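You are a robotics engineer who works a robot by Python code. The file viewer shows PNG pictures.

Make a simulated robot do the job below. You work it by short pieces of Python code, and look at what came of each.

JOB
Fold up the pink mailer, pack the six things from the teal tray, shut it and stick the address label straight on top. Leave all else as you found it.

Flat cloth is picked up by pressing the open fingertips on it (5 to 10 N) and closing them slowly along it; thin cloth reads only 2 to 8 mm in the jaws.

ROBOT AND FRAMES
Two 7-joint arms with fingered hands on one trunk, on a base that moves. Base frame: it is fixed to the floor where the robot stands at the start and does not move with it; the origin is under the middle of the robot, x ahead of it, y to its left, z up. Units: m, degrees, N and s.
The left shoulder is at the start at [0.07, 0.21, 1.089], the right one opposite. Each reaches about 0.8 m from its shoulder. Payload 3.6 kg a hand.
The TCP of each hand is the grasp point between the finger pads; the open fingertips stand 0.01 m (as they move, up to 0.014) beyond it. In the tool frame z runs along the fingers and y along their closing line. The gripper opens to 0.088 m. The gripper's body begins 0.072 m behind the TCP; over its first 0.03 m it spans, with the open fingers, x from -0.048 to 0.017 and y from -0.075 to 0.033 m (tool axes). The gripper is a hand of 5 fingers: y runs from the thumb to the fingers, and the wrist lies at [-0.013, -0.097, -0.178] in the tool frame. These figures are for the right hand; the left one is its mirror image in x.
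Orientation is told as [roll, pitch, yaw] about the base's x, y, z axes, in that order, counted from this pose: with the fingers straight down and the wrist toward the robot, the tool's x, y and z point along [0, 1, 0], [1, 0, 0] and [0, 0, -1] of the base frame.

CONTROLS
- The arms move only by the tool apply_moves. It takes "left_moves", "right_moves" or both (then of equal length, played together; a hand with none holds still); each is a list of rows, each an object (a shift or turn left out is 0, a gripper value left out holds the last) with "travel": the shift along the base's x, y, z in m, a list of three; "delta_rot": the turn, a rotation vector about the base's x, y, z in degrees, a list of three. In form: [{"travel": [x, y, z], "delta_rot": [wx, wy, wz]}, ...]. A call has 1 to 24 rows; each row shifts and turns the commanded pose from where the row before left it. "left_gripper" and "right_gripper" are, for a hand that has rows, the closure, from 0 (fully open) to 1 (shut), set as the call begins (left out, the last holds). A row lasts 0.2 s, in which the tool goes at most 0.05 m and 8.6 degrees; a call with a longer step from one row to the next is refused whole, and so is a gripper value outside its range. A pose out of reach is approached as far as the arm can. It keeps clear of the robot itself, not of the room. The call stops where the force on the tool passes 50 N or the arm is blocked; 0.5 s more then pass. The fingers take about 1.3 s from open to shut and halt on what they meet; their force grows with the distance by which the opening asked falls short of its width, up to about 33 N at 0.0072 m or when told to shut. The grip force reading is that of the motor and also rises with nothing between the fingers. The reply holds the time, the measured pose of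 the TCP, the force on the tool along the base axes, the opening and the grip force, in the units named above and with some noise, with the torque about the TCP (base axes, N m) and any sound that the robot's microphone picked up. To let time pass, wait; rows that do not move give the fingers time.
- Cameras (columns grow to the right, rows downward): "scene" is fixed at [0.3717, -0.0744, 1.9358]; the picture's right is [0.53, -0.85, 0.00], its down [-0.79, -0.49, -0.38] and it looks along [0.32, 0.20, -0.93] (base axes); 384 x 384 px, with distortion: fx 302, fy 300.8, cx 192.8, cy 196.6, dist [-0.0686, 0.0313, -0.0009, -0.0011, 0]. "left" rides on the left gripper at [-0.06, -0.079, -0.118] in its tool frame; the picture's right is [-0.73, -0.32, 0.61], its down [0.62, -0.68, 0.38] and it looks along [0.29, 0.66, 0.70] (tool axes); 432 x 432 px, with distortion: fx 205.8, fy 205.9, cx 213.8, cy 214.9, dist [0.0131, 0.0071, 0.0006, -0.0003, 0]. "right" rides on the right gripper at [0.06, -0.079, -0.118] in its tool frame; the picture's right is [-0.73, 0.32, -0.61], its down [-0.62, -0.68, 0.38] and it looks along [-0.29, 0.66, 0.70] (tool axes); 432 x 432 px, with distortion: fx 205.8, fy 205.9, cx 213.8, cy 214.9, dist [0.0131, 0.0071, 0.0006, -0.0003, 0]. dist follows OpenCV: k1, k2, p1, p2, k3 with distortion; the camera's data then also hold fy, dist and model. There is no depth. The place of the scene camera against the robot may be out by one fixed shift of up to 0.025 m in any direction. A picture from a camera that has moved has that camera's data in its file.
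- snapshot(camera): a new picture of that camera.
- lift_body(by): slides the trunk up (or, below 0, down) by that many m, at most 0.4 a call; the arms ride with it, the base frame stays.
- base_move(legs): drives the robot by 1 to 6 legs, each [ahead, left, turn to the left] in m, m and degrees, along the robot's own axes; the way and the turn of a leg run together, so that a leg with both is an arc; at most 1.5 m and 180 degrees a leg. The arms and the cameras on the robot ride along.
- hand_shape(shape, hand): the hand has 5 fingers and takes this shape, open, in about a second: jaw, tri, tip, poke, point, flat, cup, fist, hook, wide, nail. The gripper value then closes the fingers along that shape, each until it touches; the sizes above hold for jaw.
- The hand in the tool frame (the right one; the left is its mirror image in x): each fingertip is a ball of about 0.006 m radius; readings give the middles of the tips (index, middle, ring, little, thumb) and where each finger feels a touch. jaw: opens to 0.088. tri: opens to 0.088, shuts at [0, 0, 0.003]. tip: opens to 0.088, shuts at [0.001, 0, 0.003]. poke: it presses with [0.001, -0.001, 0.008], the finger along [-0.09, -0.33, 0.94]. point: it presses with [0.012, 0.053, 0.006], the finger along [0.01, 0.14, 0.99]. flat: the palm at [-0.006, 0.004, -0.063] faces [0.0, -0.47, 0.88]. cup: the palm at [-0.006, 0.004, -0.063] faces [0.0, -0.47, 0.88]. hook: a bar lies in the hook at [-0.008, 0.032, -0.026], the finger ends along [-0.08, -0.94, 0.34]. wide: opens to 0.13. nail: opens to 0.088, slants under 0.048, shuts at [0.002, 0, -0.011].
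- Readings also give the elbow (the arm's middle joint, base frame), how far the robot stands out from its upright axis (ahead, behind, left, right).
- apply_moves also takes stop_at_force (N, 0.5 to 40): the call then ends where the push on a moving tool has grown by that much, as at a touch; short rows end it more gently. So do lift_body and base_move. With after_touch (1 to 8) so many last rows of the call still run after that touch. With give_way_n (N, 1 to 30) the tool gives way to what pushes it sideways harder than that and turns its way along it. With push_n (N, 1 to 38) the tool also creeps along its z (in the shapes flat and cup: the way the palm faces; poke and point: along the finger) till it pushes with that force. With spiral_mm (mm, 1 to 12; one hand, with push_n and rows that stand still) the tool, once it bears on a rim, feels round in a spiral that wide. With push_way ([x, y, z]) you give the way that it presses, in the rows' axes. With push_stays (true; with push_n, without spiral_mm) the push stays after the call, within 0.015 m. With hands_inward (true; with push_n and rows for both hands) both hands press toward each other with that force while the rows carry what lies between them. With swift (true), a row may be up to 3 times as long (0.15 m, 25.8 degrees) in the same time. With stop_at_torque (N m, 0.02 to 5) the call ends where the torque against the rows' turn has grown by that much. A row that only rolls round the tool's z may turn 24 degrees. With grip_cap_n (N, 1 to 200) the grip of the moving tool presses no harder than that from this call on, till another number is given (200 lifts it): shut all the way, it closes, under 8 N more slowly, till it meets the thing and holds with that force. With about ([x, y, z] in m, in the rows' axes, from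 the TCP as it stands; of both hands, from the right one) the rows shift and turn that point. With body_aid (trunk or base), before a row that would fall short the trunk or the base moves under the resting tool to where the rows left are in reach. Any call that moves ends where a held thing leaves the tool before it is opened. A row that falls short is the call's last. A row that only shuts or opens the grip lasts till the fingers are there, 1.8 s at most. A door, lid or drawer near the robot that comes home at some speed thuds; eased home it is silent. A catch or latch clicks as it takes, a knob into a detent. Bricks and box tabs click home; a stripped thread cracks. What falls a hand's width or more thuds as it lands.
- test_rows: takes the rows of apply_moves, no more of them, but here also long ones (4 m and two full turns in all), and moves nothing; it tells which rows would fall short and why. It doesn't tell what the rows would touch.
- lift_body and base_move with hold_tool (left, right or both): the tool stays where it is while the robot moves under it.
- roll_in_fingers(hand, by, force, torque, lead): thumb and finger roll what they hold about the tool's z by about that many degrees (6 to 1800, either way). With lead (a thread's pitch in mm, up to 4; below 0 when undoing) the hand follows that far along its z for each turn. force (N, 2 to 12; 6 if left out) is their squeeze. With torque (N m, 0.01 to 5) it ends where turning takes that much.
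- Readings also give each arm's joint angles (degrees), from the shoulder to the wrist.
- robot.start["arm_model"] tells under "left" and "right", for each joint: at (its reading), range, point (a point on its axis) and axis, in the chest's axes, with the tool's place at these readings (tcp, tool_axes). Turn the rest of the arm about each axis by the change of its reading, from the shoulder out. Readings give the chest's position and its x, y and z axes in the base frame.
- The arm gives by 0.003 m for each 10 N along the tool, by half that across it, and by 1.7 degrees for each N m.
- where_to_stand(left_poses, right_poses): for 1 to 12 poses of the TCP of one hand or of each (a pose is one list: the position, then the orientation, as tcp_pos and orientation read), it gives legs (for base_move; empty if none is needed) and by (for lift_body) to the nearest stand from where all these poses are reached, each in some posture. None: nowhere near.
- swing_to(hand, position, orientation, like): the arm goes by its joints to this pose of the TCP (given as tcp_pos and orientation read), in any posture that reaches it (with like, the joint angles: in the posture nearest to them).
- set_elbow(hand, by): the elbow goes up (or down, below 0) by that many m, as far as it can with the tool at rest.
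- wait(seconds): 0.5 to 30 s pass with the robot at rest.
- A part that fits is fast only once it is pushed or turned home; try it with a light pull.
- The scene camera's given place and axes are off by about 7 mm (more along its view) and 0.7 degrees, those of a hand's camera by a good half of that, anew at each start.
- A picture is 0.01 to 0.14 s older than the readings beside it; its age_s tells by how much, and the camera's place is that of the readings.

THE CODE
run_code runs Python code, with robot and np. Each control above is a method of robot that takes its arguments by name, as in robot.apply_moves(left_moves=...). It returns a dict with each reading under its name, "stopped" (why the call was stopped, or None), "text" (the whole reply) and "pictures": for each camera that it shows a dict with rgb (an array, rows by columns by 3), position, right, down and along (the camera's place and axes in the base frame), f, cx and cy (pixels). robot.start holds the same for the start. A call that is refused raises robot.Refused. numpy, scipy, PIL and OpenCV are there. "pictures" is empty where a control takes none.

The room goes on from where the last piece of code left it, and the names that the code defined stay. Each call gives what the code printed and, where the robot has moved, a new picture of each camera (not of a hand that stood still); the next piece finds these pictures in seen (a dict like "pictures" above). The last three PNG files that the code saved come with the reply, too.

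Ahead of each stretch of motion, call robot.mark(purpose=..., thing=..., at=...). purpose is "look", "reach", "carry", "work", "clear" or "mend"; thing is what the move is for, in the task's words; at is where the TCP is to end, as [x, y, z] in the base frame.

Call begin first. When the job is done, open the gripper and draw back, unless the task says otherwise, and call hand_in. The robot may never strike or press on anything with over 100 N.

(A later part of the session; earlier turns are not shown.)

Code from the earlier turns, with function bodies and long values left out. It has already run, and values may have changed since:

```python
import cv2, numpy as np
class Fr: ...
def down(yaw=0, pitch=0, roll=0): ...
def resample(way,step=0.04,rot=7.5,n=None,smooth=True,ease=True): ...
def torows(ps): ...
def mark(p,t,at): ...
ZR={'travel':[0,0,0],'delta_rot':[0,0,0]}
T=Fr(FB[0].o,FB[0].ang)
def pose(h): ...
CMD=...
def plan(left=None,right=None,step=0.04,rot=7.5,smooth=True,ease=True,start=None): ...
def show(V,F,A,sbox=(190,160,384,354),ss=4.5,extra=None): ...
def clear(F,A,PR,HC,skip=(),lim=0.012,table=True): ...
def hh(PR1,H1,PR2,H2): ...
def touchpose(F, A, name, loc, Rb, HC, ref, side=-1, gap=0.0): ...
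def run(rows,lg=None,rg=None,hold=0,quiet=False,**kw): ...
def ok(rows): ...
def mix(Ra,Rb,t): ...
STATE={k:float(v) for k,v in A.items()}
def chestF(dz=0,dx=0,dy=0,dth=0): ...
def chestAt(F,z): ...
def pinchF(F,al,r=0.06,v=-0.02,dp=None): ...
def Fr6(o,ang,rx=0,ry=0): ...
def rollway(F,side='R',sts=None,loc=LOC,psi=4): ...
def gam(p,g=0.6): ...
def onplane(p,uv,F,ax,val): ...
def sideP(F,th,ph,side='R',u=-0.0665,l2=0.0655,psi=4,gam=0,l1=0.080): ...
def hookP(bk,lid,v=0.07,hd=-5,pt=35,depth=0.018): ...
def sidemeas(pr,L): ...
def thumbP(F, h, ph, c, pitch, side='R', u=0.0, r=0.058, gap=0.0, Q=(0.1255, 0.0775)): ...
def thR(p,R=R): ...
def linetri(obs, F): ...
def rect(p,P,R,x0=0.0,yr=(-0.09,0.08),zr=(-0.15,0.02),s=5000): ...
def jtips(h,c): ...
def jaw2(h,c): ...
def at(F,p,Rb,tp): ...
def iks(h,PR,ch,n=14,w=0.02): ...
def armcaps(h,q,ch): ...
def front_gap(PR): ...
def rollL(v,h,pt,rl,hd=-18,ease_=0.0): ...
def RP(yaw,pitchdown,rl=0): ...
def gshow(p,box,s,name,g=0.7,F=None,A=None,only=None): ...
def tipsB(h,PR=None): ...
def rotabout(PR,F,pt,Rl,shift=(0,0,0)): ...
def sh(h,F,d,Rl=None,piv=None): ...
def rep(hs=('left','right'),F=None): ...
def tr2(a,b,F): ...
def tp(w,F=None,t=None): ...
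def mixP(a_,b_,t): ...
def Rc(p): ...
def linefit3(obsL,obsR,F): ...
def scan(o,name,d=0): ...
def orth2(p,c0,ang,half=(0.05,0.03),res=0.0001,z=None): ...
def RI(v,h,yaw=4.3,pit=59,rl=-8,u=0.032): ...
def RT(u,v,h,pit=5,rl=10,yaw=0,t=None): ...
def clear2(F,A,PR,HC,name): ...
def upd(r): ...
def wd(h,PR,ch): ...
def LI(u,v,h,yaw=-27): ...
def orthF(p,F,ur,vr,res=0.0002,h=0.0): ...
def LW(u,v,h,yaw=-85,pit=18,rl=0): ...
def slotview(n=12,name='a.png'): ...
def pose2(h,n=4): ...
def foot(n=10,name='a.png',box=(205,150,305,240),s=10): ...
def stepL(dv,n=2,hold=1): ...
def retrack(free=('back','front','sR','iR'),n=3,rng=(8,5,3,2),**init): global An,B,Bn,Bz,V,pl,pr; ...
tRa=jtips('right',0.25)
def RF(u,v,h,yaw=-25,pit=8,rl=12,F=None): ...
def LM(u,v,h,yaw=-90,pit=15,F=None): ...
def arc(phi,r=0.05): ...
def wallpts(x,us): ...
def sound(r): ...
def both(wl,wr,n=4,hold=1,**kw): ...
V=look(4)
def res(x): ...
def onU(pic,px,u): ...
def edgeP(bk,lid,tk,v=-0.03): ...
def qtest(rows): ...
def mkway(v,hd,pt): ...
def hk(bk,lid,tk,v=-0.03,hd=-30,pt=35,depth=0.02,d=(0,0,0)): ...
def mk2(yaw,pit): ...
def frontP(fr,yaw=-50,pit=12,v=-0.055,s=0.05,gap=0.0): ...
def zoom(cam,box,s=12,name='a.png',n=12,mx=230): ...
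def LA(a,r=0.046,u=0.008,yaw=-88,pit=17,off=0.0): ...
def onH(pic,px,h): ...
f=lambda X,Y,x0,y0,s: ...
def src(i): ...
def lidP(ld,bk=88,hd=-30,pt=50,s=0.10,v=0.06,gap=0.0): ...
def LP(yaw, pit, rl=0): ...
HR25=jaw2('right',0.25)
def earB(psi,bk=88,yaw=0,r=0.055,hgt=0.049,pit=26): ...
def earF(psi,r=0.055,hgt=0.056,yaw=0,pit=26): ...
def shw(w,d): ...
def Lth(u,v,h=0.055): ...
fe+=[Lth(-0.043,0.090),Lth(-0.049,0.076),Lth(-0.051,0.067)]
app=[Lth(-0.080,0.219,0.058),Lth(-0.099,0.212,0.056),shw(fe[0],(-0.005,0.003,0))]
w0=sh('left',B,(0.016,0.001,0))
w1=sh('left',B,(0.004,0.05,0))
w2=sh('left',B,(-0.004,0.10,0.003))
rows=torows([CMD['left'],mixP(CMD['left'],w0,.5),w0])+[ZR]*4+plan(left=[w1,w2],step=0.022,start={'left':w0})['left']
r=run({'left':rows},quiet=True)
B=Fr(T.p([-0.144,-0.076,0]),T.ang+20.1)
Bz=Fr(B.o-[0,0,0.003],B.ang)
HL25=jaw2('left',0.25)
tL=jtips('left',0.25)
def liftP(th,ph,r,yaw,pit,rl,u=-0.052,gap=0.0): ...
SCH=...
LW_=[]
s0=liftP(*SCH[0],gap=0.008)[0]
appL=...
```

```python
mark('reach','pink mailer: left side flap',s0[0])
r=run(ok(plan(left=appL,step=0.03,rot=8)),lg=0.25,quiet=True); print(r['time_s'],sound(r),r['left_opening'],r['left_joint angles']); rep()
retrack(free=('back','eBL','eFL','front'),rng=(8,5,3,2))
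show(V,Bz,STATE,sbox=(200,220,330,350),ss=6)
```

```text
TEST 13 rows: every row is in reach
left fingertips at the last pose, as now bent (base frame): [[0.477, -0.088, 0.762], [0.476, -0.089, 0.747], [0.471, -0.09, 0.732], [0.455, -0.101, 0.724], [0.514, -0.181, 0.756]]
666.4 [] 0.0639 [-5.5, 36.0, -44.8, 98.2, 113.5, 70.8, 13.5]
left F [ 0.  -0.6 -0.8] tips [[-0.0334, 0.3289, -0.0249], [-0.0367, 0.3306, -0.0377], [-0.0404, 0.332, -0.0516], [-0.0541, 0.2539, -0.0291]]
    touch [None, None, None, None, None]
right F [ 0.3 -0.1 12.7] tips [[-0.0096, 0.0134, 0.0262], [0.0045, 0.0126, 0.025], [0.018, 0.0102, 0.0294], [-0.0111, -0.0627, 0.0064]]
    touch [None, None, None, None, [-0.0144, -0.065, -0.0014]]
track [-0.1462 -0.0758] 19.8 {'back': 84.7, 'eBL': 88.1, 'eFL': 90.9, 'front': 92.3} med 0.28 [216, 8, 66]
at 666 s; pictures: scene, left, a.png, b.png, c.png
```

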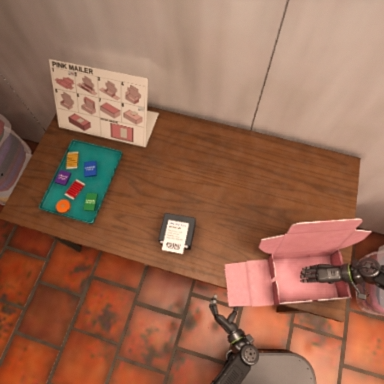

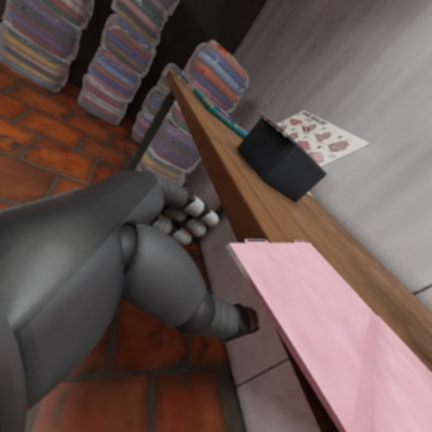

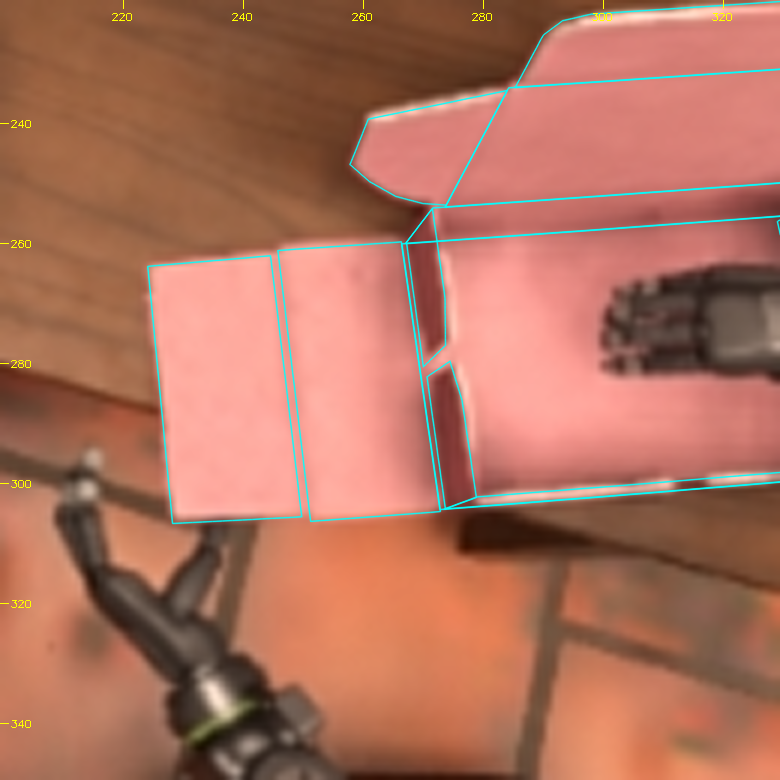

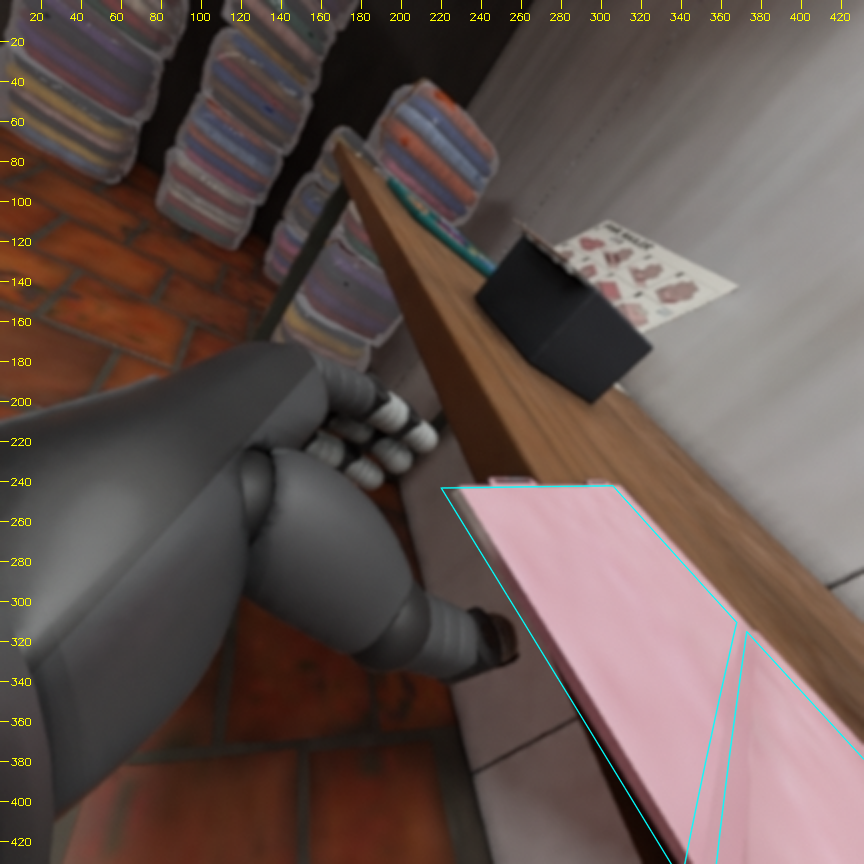

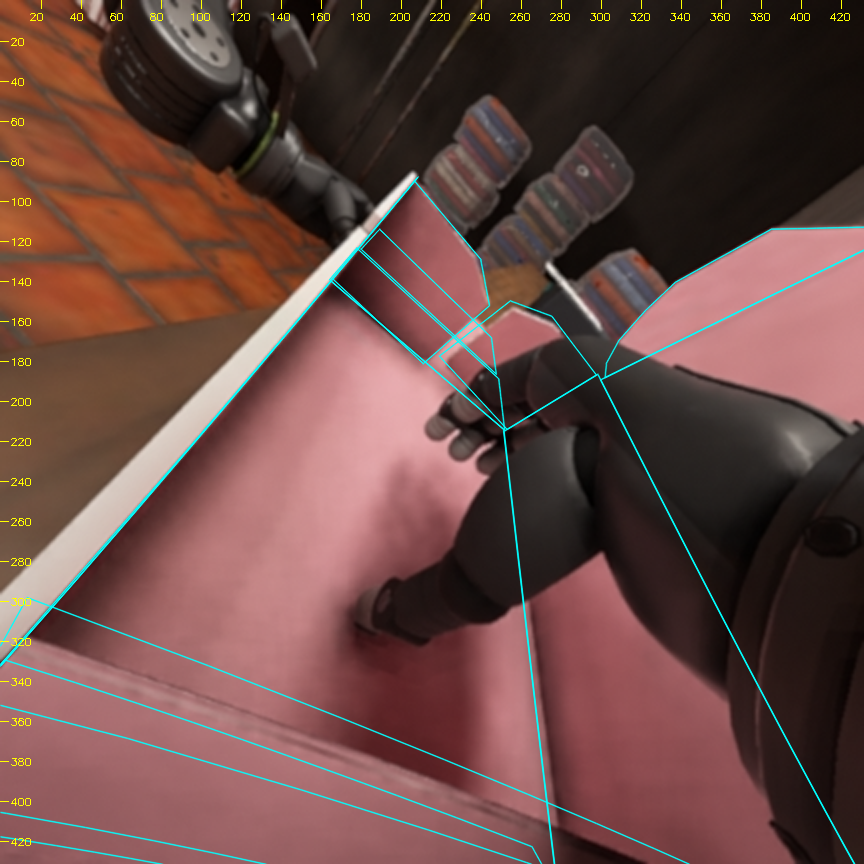

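```python
B=Fr(T.p([-0.1435,-0.076,0]),T.ang+20.0); Bz=Fr(B.o-[0,0,0.003],B.ang); STATE.update(back=85.5,front=88)
LW_=[liftP(*s_)[0] for s_ in SCH[:7]]
mark('work','pink mailer: raise the left side',LW_[5][0])
r=run(ok(plan(left=LW_[:6],step=0.022,rot=6)),quiet=True); print(r['time_s'],sound(r),r['left_joint angles']); rep()
retrack(free=('back','sL','iL'),sL=64,iL=39,rng=(14,10,8,5,3,2))
show(V,Bz,STATE,sbox=(200,220,330,350),ss=6)
```

```text
TEST 11 rows: every row is in reach
left fingertips at the last pose, as now bent (base frame): [[0.576, -0.172, 0.876], [0.573, -0.177, 0.863], [0.569, -0.181, 0.85], [0.556, -0.187, 0.841], [0.573, -0.246, 0.901]]
669.1 [] [-3.6, 38.8, -34.9, 127.7, 147.7, 56.9, -10.3]
left F [ 0.9  0.9 -0.8] tips [[-0.0038, 0.2142, 0.0942], [-0.0085, 0.2127, 0.0818], [-0.0139, 0.2106, 0.0686], [-0.0487, 0.1553, 0.121]]
    touch [None, None, None, None, [-0.0479, 0.1469, 0.1167]]
right F [ 1.6  0.5 14.2] tips [[-0.01, 0.014, 0.0268], [0.0041, 0.0131, 0.0255], [0.0175, 0.0108, 0.0299], [-0.0114, -0.0628, 0.0058]]
    touch [None, None, None, None, [-0.0141, -0.0653, -0.0006]]
track [-0.1428 -0.0761] 20.2 {'back': 85.3, 'sL': 83.9, 'iL': -6.2} med 0.6 [170, 27, 65]
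at 669 s; pictures: scene, right, left, a.png, b.png, c.png
```

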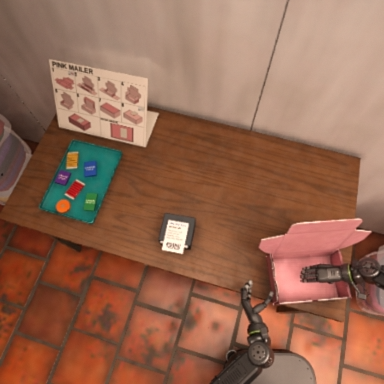

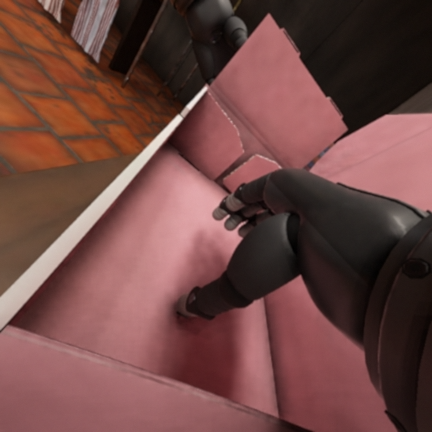

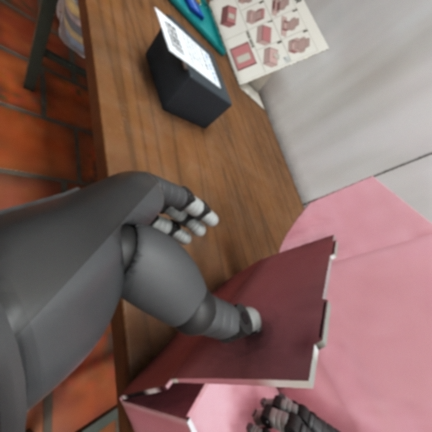

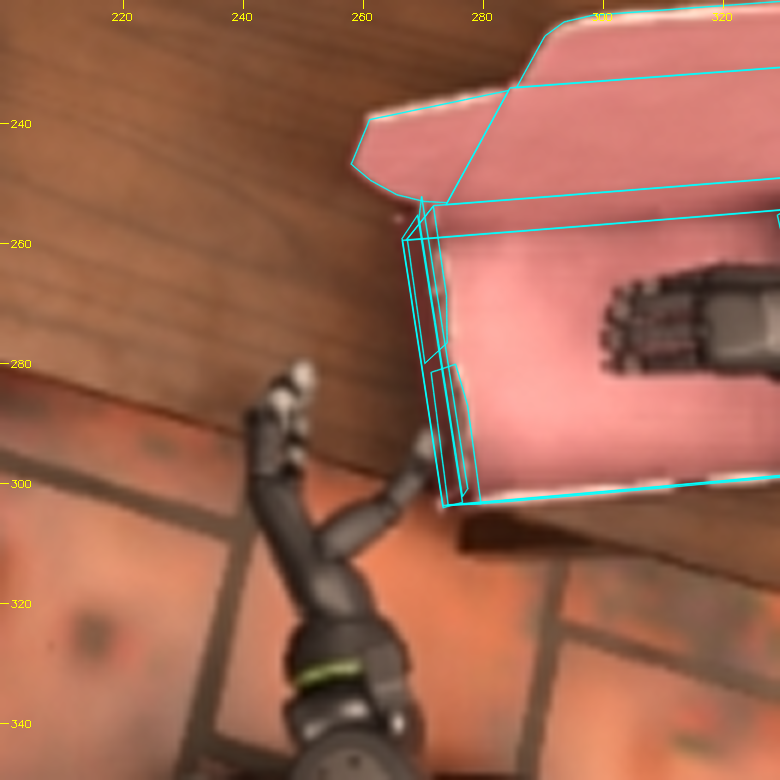

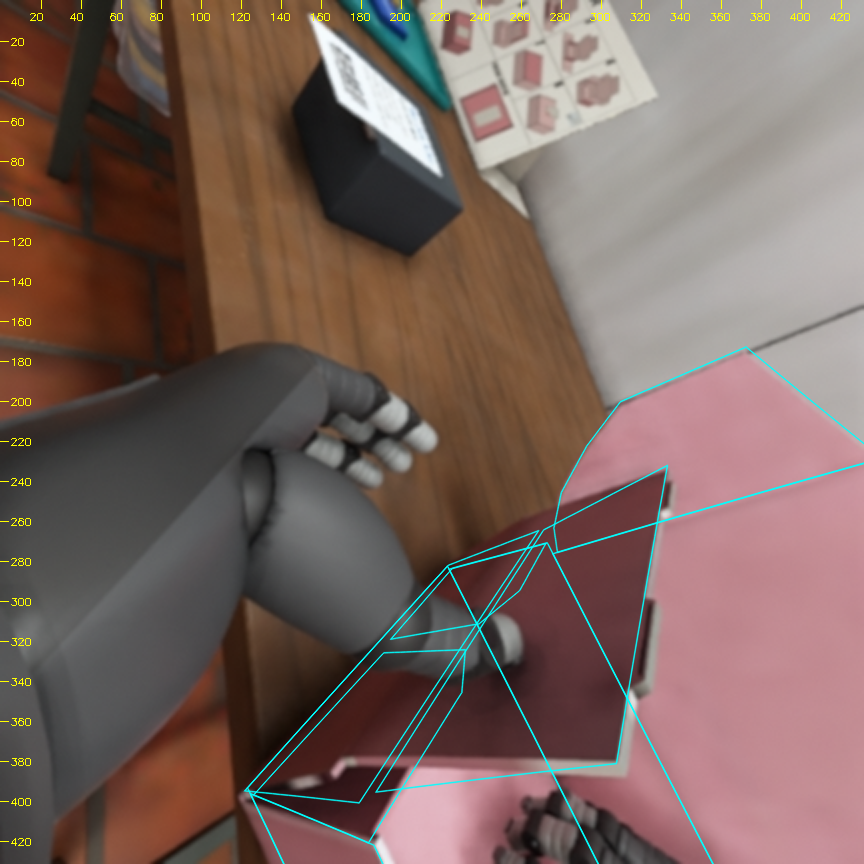

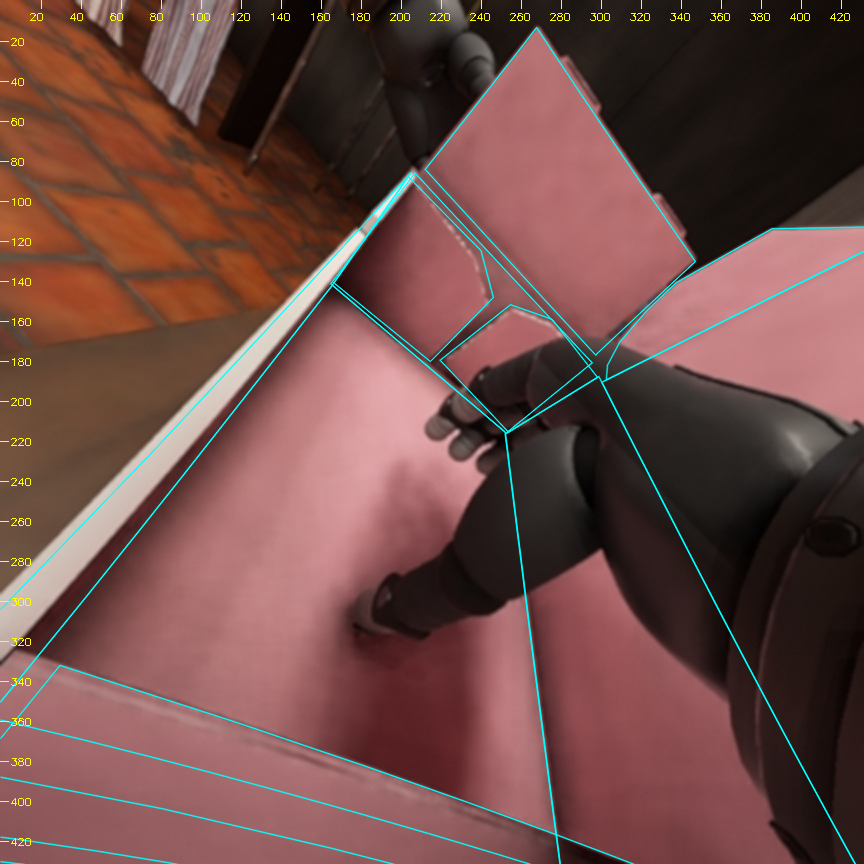

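```python
SCH2=[(84,13,.041,54,7,25,-.049),(89,22,.041,45,7,29,-.048),(90,36,.04,38,7,29,-.047),(90,50,.04,35,7,27,-.046),(90,63,.039,38,8,21,-.044),(90,77,.038,39,10,13,-.042),(90,90,.036,38,13,7,-.041)]
LW2=[]
for s_ in SCH2:
    w,c=liftP(*s_); LW2.append(w); A_={**STATE,'sL':s_[0],'iL':s_[1]}
    print(s_[:2],c,tp(w,B,tL)[[0,1,2,4]].round(3).tolist(),clear(Bz,A_,w,HL25,skip=('iL','sL','eBL','eFL'),lim=0.012),clear2(Bz,A_,w,HL25,'sL'),clear(Bz,A_,pose('right'),HR25,lim=0.02,skip=('bottom',),table=False))
print(qtest(plan(left=LW2)))
```

```text
(84, 13) ('t0', array([-48.,  41.])) [[-0.005, 0.194, 0.094], [-0.009, 0.19, 0.081], [-0.016, 0.188, 0.069], [-0.049, 0.136, 0.122]] {} {} {'sR': (20, 'flange'), 'iR': (20, 'flange')}
(89, 22) ('t0', array([-47.,  41.])) [[0.003, 0.167, 0.089], [-0.002, 0.164, 0.077], [-0.01, 0.162, 0.065], [-0.048, 0.119, 0.122]] {} {} {'sR': (20, 'flange'), 'iR': (20, 'flange')}
(90, 36) ('t0', array([-46.,  41.])) [[0.009, 0.149, 0.085], [0.004, 0.146, 0.072], [-0.004, 0.145, 0.061], [-0.047, 0.107, 0.118]] {} {} {'sR': (20, 'flange'), 'iR': (20, 'flange')}
(90, 50) ('t0', array([-45.,  41.])) [[0.013, 0.137, 0.082], [0.008, 0.135, 0.069], [0.0, 0.135, 0.057], [-0.046, 0.097, 0.113]] {} {'f0': 6, 'f1': 3, 'f2': 3} {'sR': (20, 'flange'), 'iR': (20, 'flange')}
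(90, 63) ('t0', array([-43.,  40.])) [[0.015, 0.135, 0.082], [0.011, 0.134, 0.069], [0.004, 0.135, 0.056], [-0.044, 0.091, 0.106]] {} {'f0': 5, 'f1': 2, 'f2': 3} {'sR': (20, 'flange'), 'iR': (20, 'flange')}
(90, 77) ('t0', array([-41.,  39.])) [[0.019, 0.133, 0.084], [0.016, 0.133, 0.07], [0.01, 0.135, 0.057], [-0.042, 0.086, 0.097]] {} {'f0': 4, 'f1': 1, 'f2': 3} {'sR': (20, 'flange'), 'iR': (20, 'flange')}
(90, 90) ('t0', array([-40.,  37.])) [[0.021, 0.131, 0.083], [0.019, 0.133, 0.069], [0.014, 0.136, 0.056], [-0.041, 0.085, 0.088]] {} {'f0': 2, 'f1': 1, 'f2': 4} {'sR': (20, 'flange'), 'iR': (20, 'flange')}
every row is in reach
at 669 s; pictures: scene
```

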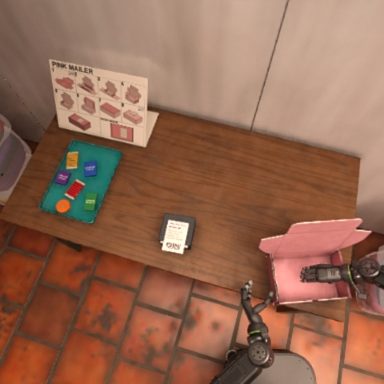

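```python
mark('work','pink mailer: fold the left inner wall over the ears',LW2[4][0])
r=run(ok(plan(left=LW2[:5],step=0.014,rot=6)),quiet=True); print(r['time_s'],sound(r),r['left_joint angles']); rep()
retrack(free=('back','sL','iL'),sL=89,iL=63,rng=(12,8,5,3,2))
show(V,Bz,STATE,sbox=(200,220,330,350),ss=6)
```

```text
TEST 8 rows: every row is in reach
left fingertips at the last pose, as now bent (base frame): [[0.641, -0.226, 0.865], [0.637, -0.23, 0.852], [0.632, -0.232, 0.839], [0.617, -0.234, 0.829], [0.619, -0.297, 0.89]]
671.1 [] [10.2, 40.8, -47.8, 120.3, 155.6, 46.3, -12.6]
left F [0.  1.9 1.8] tips [[0.017, 0.1337, 0.0804], [0.0119, 0.1338, 0.068], [0.0062, 0.1336, 0.0548], [-0.0434, 0.0889, 0.1072]]
    touch [None, None, None, None, [-0.0437, 0.0813, 0.1027]]
right F [ 1.   0.5 14.2] tips [[-0.0107, 0.0141, 0.0265], [0.0034, 0.0132, 0.0253], [0.0168, 0.0108, 0.0297], [-0.0131, -0.0624, 0.0057]]
    touch [None, None, None, None, [-0.0154, -0.064, -0.002]]
track [-0.1448 -0.077 ] 20.0 {'back': 84.9, 'sL': 88.8, 'iL': 61.6} med 0.4 [157, 56, 52]
at 671 s; pictures: scene, left, a.png, b.png, c.png
```

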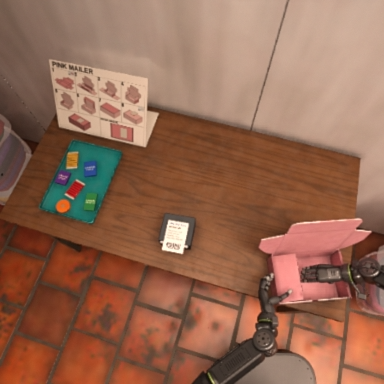

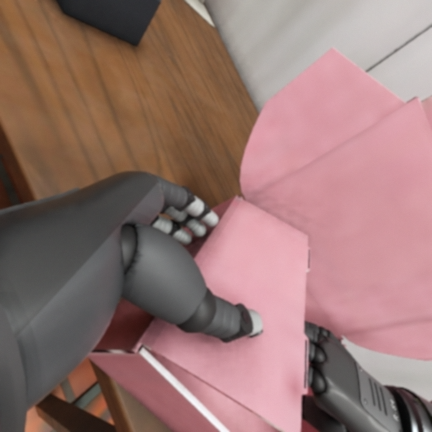

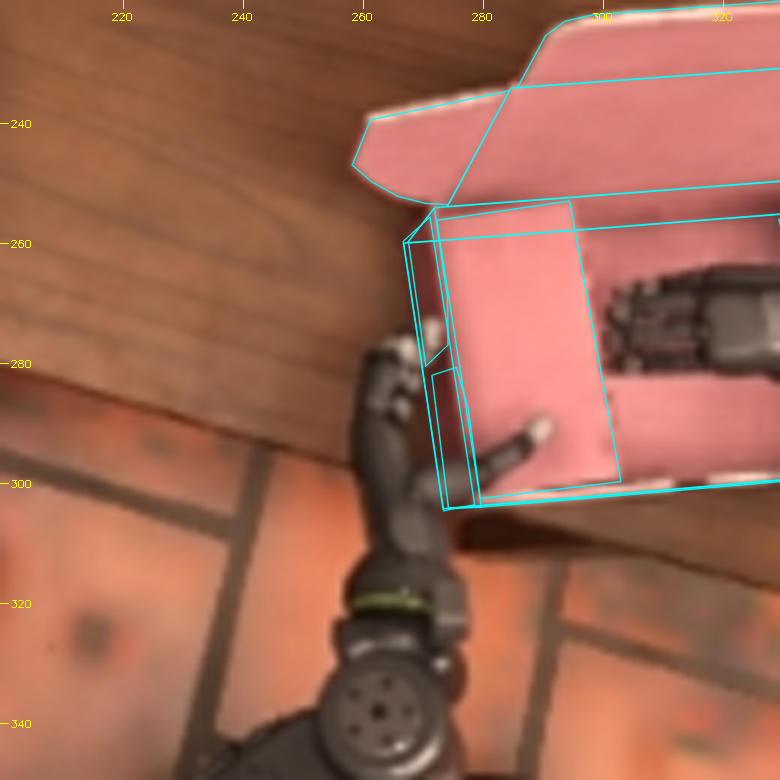

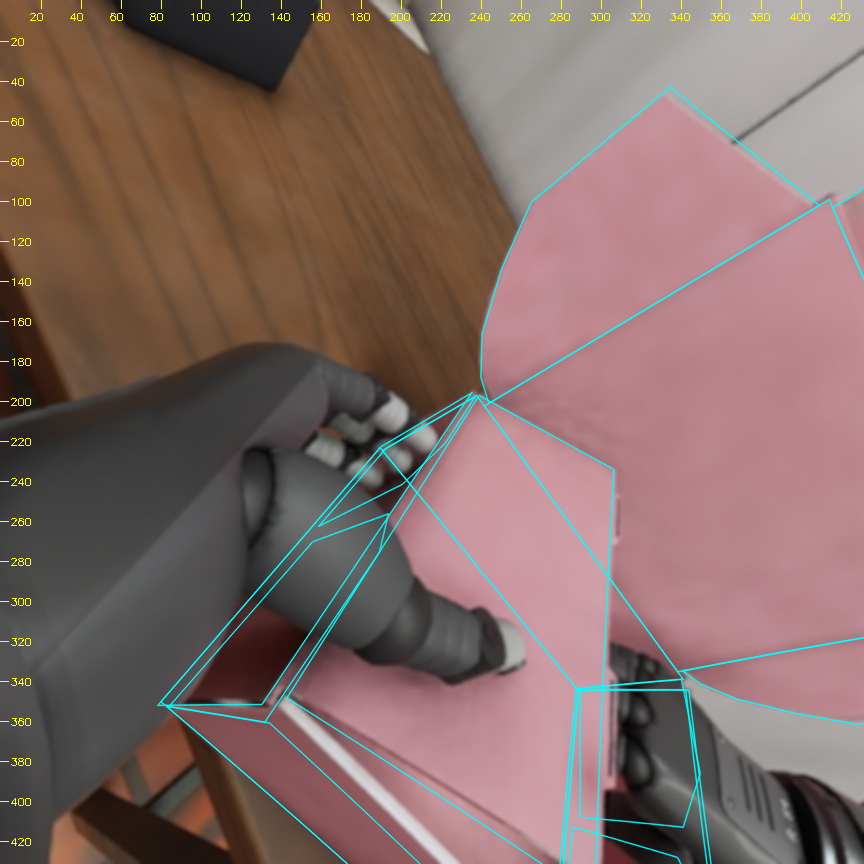

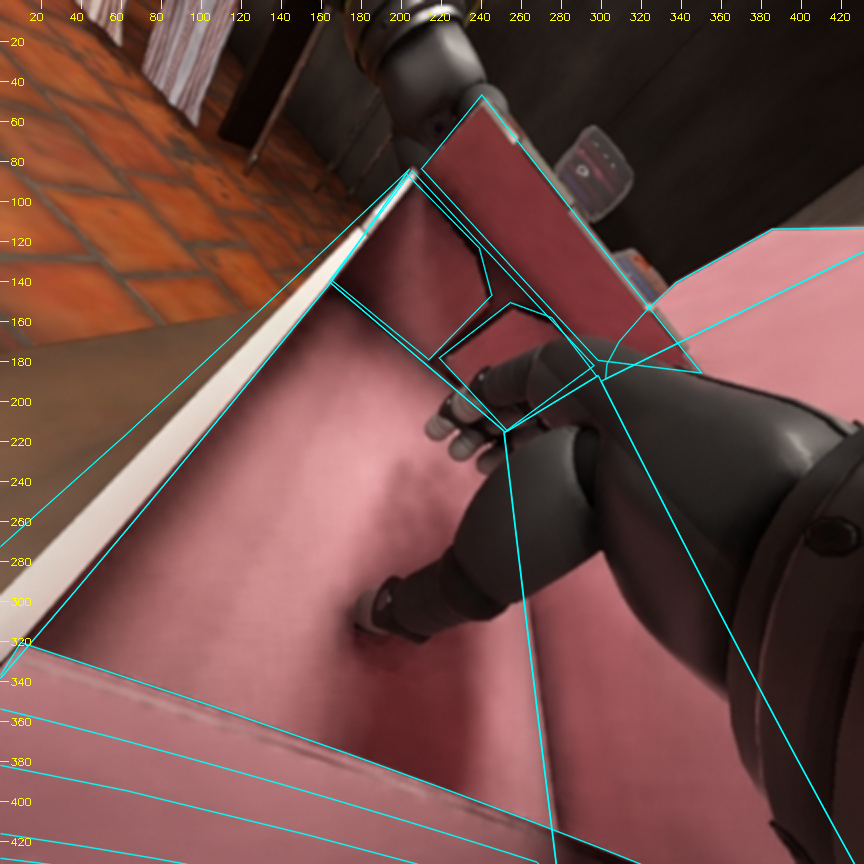

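```python
def LT(u,v,h,yaw,pit,rl): return at(B,(u,v,h),LP(yaw,pit,rl),tL[4])
ways=[LW2[5],LW2[6],LT(-0.040,0.086,0.080,36,18,4),LT(-0.040,0.087,0.073,34,22,3)]
for w,ph in zip(ways,(77,90,102,113)):
    A_={**STATE,'sL':90,'iL':ph}; print(tp(w,B,tL)[[0,1,2,4]].round(3).tolist(),clear(Bz,A_,w,HL25,skip=('iL','sL','eBL','eFL')),clear2(Bz,A_,w,HL25,'sL'),clear2(Bz,A_,w,HL25,'iL'))
rows=ok(plan(left=ways,step=0.009,rot=4))
r=run(rows,quiet=True); print(r['time_s'],sound(r),r['left_joint angles']); rep()
retrack(free=('back','sL','iL'),sL=89,iL=110,rng=(12,8,5,3,2))
show(V,Bz,STATE,sbox=(200,220,330,350),ss=6)
```

```text
[[0.02, 0.133, 0.084], [0.017, 0.133, 0.07], [0.012, 0.136, 0.057], [-0.04, 0.086, 0.097]] {} {'f0': 5, 'f1': 1, 'f2': 4} {'f0': 5, 't': 2, 't0': 0}
[[0.023, 0.131, 0.083], [0.021, 0.133, 0.069], [0.016, 0.137, 0.056], [-0.039, 0.085, 0.088]] {} {'f0': 2, 'f1': 1, 'f2': 5} {'f0': 4, 't': 1, 't0': 0, 'tm': 5}
[[0.024, 0.13, 0.079], [0.022, 0.133, 0.066], [0.017, 0.138, 0.053], [-0.04, 0.086, 0.08]] {} {'f0': -1, 'f1': 1, 'f2': 6} {'f0': 2, 't': 1, 't0': 0, 'tm': 3}
[[0.026, 0.128, 0.073], [0.023, 0.132, 0.06], [0.018, 0.138, 0.048], [-0.04, 0.087, 0.073]] {} {'f0': -4, 'f1': 0, 'f2': 6, 'tm': 8} {'f0': 3, 't': 0, 't0': 0, 'tb': 7, 'tm': 1}
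TEST 8 rows: every row is in reach
left fingertips at the last pose, as now bent (base frame): [[0.652, -0.226, 0.855], [0.646, -0.225, 0.843], [0.64, -0.222, 0.831], [0.623, -0.218, 0.824], [0.623, -0.301, 0.856]]
673.4 [] [16.8, 42.2, -55.2, 117.4, 153.1, 49.2, -29.2]
left F [-3.4  4.6 10.8] tips [[0.0246, 0.1287, 0.0754], [0.0188, 0.1319, 0.0617], [0.0164, 0.139, 0.0491], [-0.0371, 0.0873, 0.0774]]
    touch [[0.0247, 0.1256, 0.0738], [0.0234, 0.1253, 0.0623], None, None, [-0.0375, 0.0855, 0.0697]]
right F [ 1.9  0.6 12.6] tips [[-0.0089, 0.0136, 0.0261], [0.0052, 0.0127, 0.0249], [0.0186, 0.0105, 0.0293], [-0.0109, -0.0629, 0.0053]]
    touch [None, None, None, None, [-0.0126, -0.0663, -0.0012]]
track [-0.1446 -0.0778] 20.2 {'back': 85.0, 'sL': 88.4, 'iL': 100.2} med 0.45 [152, 33, 38]
at 673 s; pictures: scene, left, a.png, b.png, c.png
```

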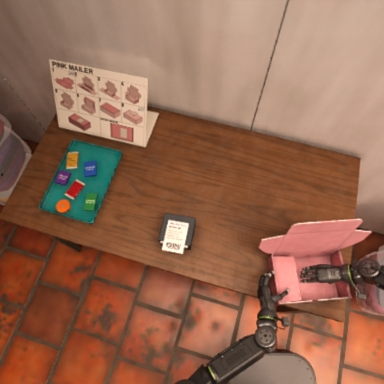

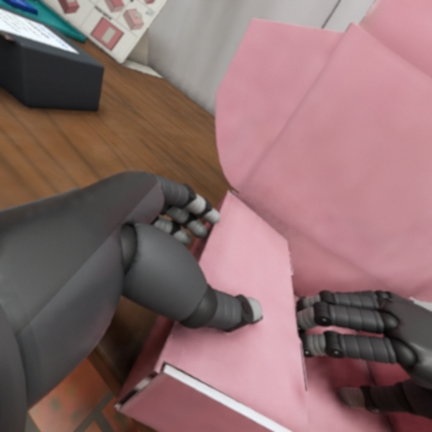

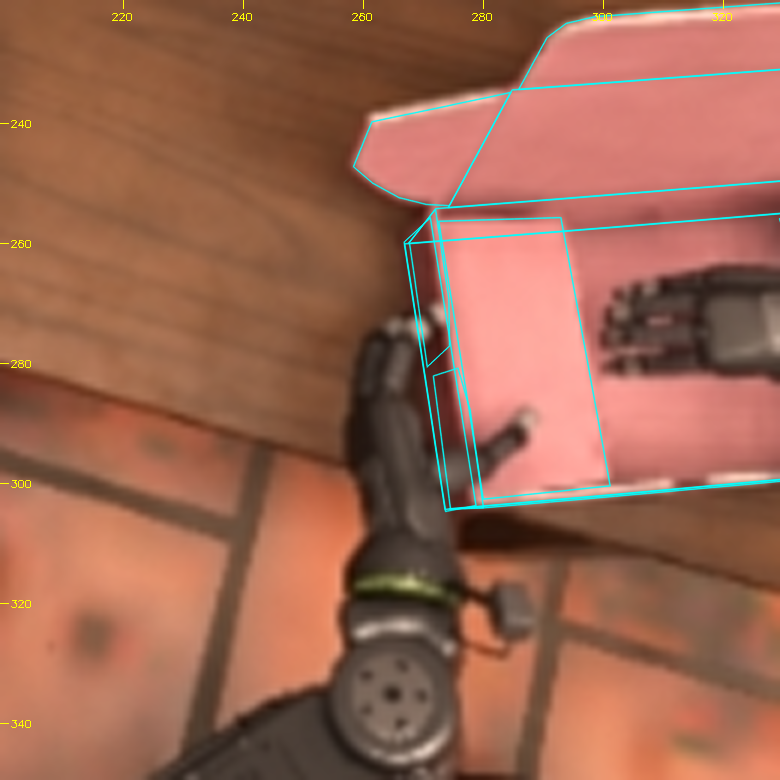

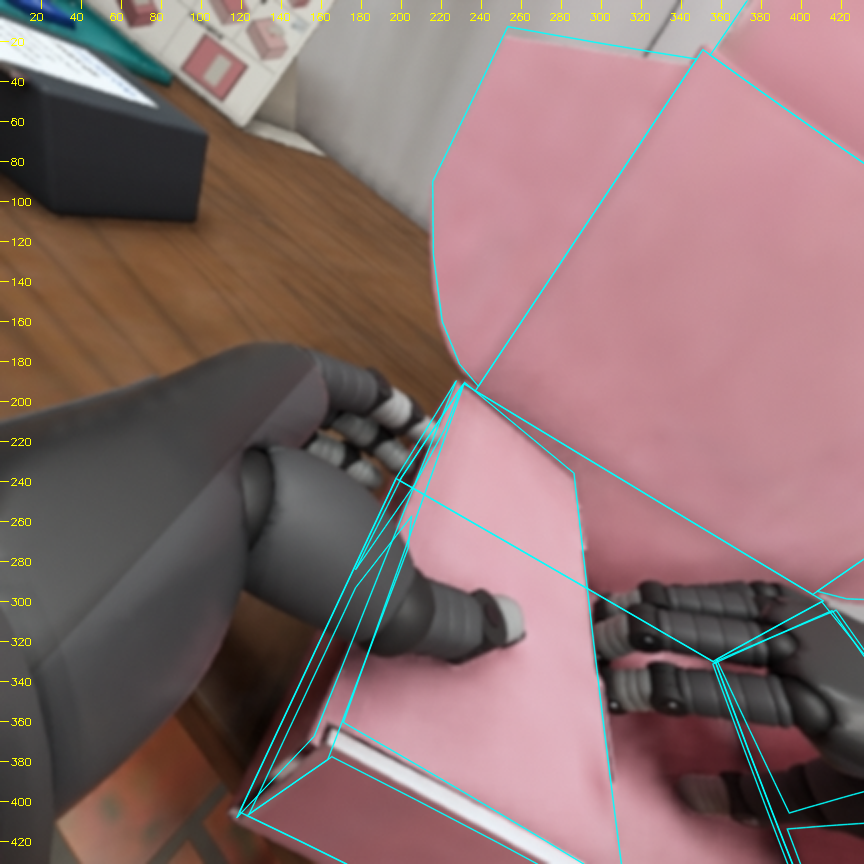

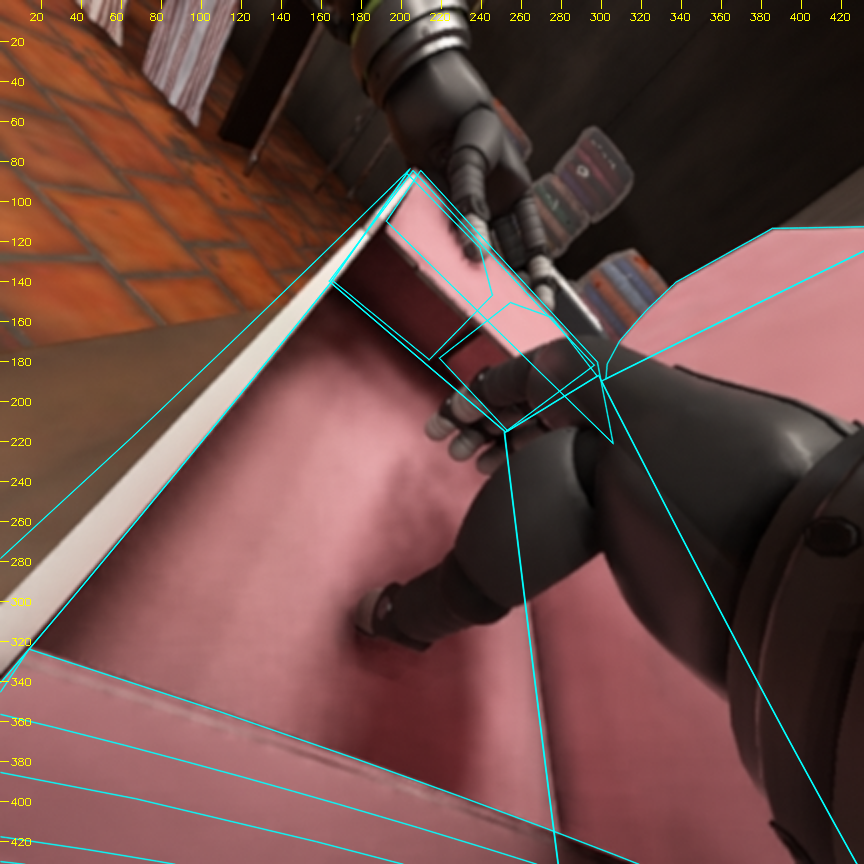

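```python
B=Fr(T.p([-0.1438,-0.077,0]),T.ang+20.1); Bz=Fr(B.o-[0,0,0.003],B.ang); STATE.update(sL=89.5,iL=104,front=88)
def RA(a,r=0.05,u=0.008,yaw=91,pit=17,off=0.0):
    v_,h_=arc(a,r); a_=np.radians(a); return at(B,(u,-(v_+0.003+off*np.cos(a_)),h_-0.002+off*np.sin(a_)),down(yaw,pit,0),tRa[1])
wayR=[sh('right',B,(0,-0.002,0.035)),at(B,(0.006,0.02,0.092),down(88,17,0),tRa[1]),at(B,(0.008,0.052,0.096),down(90,17,0),tRa[1]),RA(76,off=0.006)]
arcR=[RA(a) for a in (76,67,58,49,40,31,22,14)]
PL=pose('left')
for w in resample([CMD['right']]+wayR,0.02,7)[1:]: print(tp(w,B,tRa)[1].round(3),clear(Bz,STATE,w,HR25,lim=0.015),hh(w,HR25,PL,HL25))
for a,w in zip((76,67,58,49,40,31,22,14,0),arcR+[RA(0)]): print(a,tp(w,B,tRa)[[1,4]].round(3).tolist(),clear2(Bz,{**STATE,'iL':180-a},w,HR25,'iL'),hh(w,HR25,PL,HL25))
print(qtest(plan(right=wayR+arcR+[RA(0,off=-0.008,pit=22)])))
```

```text
[0.004 0.013 0.031] {'bottom': (4, 't0'), 'table': (4, 't0')} (70, 'f0m', 't0')
[0.004 0.012 0.049] {} (68, 'f0m', 't0')
[0.004 0.013 0.067] {} (68, 'f0', 't0')
[0.005 0.017 0.085] {} (66, 'f0', 't0')
[0.007 0.03  0.094] {} (58, 'f0', 't0')
[0.008 0.048 0.096] {} (46, 'f0', 't0')
[0.008 0.064 0.089] {} (34, 'f0', 't0')
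[0.008 0.07  0.081] {'iL': (7, 'f1')} (29, 'f0', 't0')
76 [[0.008, 0.071, 0.076], [0.0, -0.004, 0.054]] {'f0': 2, 'f1': 1, 'f2': 4} (28, 'f0', 't0')
67 [[0.008, 0.072, 0.068], [0.0, -0.003, 0.046]] {'f0': 2, 'f1': 1, 'f2': 4} (27, 'f0', 't0')
58 [[0.008, 0.075, 0.06], [0.0, -0.001, 0.039]] {'f0': 2, 'f1': 1, 'f2': 4} (25, 'f0m', 't0')
49 [[0.008, 0.079, 0.053], [0.0, 0.003, 0.032]] {'f0': 2, 'f1': 1, 'f2': 4} (22, 'f0m', 't0')
40 [[0.008, 0.083, 0.047], [0.0, 0.008, 0.025]] {'f0': 2, 'f1': 1, 'f2': 3} (21, 'f0m', 't0')
31 [[0.008, 0.089, 0.041], [0.0, 0.013, 0.02]] {'f0': 2, 'f1': 0, 'f2': 3} (20, 'f0m', 't0')
22 [[0.008, 0.095, 0.037], [0.0, 0.02, 0.015]] {'f0': 1, 'f1': 0, 'f1m': 6, 'f2': 2} (19, 'f0p', 't0')
14 [[0.008, 0.102, 0.033], [0.0, 0.026, 0.012]] {'f0': 1, 'f0m': 7, 'f1': 0, 'f1m': 3, 'f2': 1, 'f2m': 7} (18, 'f0p', 't0')
0 [[0.008, 0.113, 0.03], [0.0, 0.038, 0.009]] {'f0': 0, 'f0m': 1, 'f1': -2, 'f1m': -3, 'f1p': 4, 'f2': -1, 'f2m': 0, 'f3': 5} (10, 'f2m', 'f1')
every row is in reach
at 673 s; pictures: scene
```

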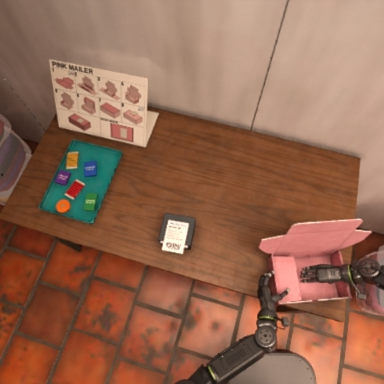

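```python
rR1=plan(right=wayR,step=0.028)['right']; rR2=torows([wayR[-1]]+arcR[:4])
wl=sh('left',B,(0,0,-0.005))
rL=[ZR]*(len(rR1)+1)+torows([mixP(CMD['left'],wl,t) for t in (0,.4,.8,1)])
rows={'left':rL,'right':rR1+rR2}; ok(rows)
mark('work','pink mailer: roll the left inner wall down',arcR[3][0])
r=run(rows,quiet=True); print(r['time_s'],sound(r)); rep()
retrack(free=('back','sL','iL'),sL=89,iL=131,rng=(10,8,5,3,2))
show(V,Bz,STATE,sbox=(200,220,330,350),ss=6)
```

```text
TEST 10 rows: every row is in reach
left fingertips at the last pose, as now bent (base frame): [[0.652, -0.226, 0.853], [0.646, -0.227, 0.838], [0.639, -0.223, 0.826], [0.624, -0.219, 0.818], [0.626, -0.296, 0.854]]
right fingertips at the last pose, as now bent (base frame): [[0.656, -0.284, 0.837], [0.668, -0.276, 0.837], [0.679, -0.268, 0.84], [0.692, -0.263, 0.852], [0.706, -0.342, 0.816]]
675.9 []
left F [1.7 1.1 2.8] tips [[0.0264, 0.1264, 0.0684], [0.0212, 0.1289, 0.0559], [0.013, 0.1332, 0.0443], [-0.0377, 0.0846, 0.0698]]
    touch [[0.0262, 0.1216, 0.069], None, None, None, [-0.0547, 0.1145, 0.0775]]
right F [ 0.9 -0.3  4.5] tips [[-0.0042, 0.0773, 0.0556], [0.0103, 0.0778, 0.0559], [0.0235, 0.0768, 0.0588], [0.0016, 0.0021, 0.0333]]
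    touch [[-0.0066, 0.0827, 0.0511], None, None, None, None]
track [-0.1426 -0.078 ] 19.2 {'back': 86.5, 'sL': 90.6, 'iL': 125.8} med 0.53 [151, 39, 27]
at 676 s; pictures: scene, right, left, a.png, b.png, c.png
```

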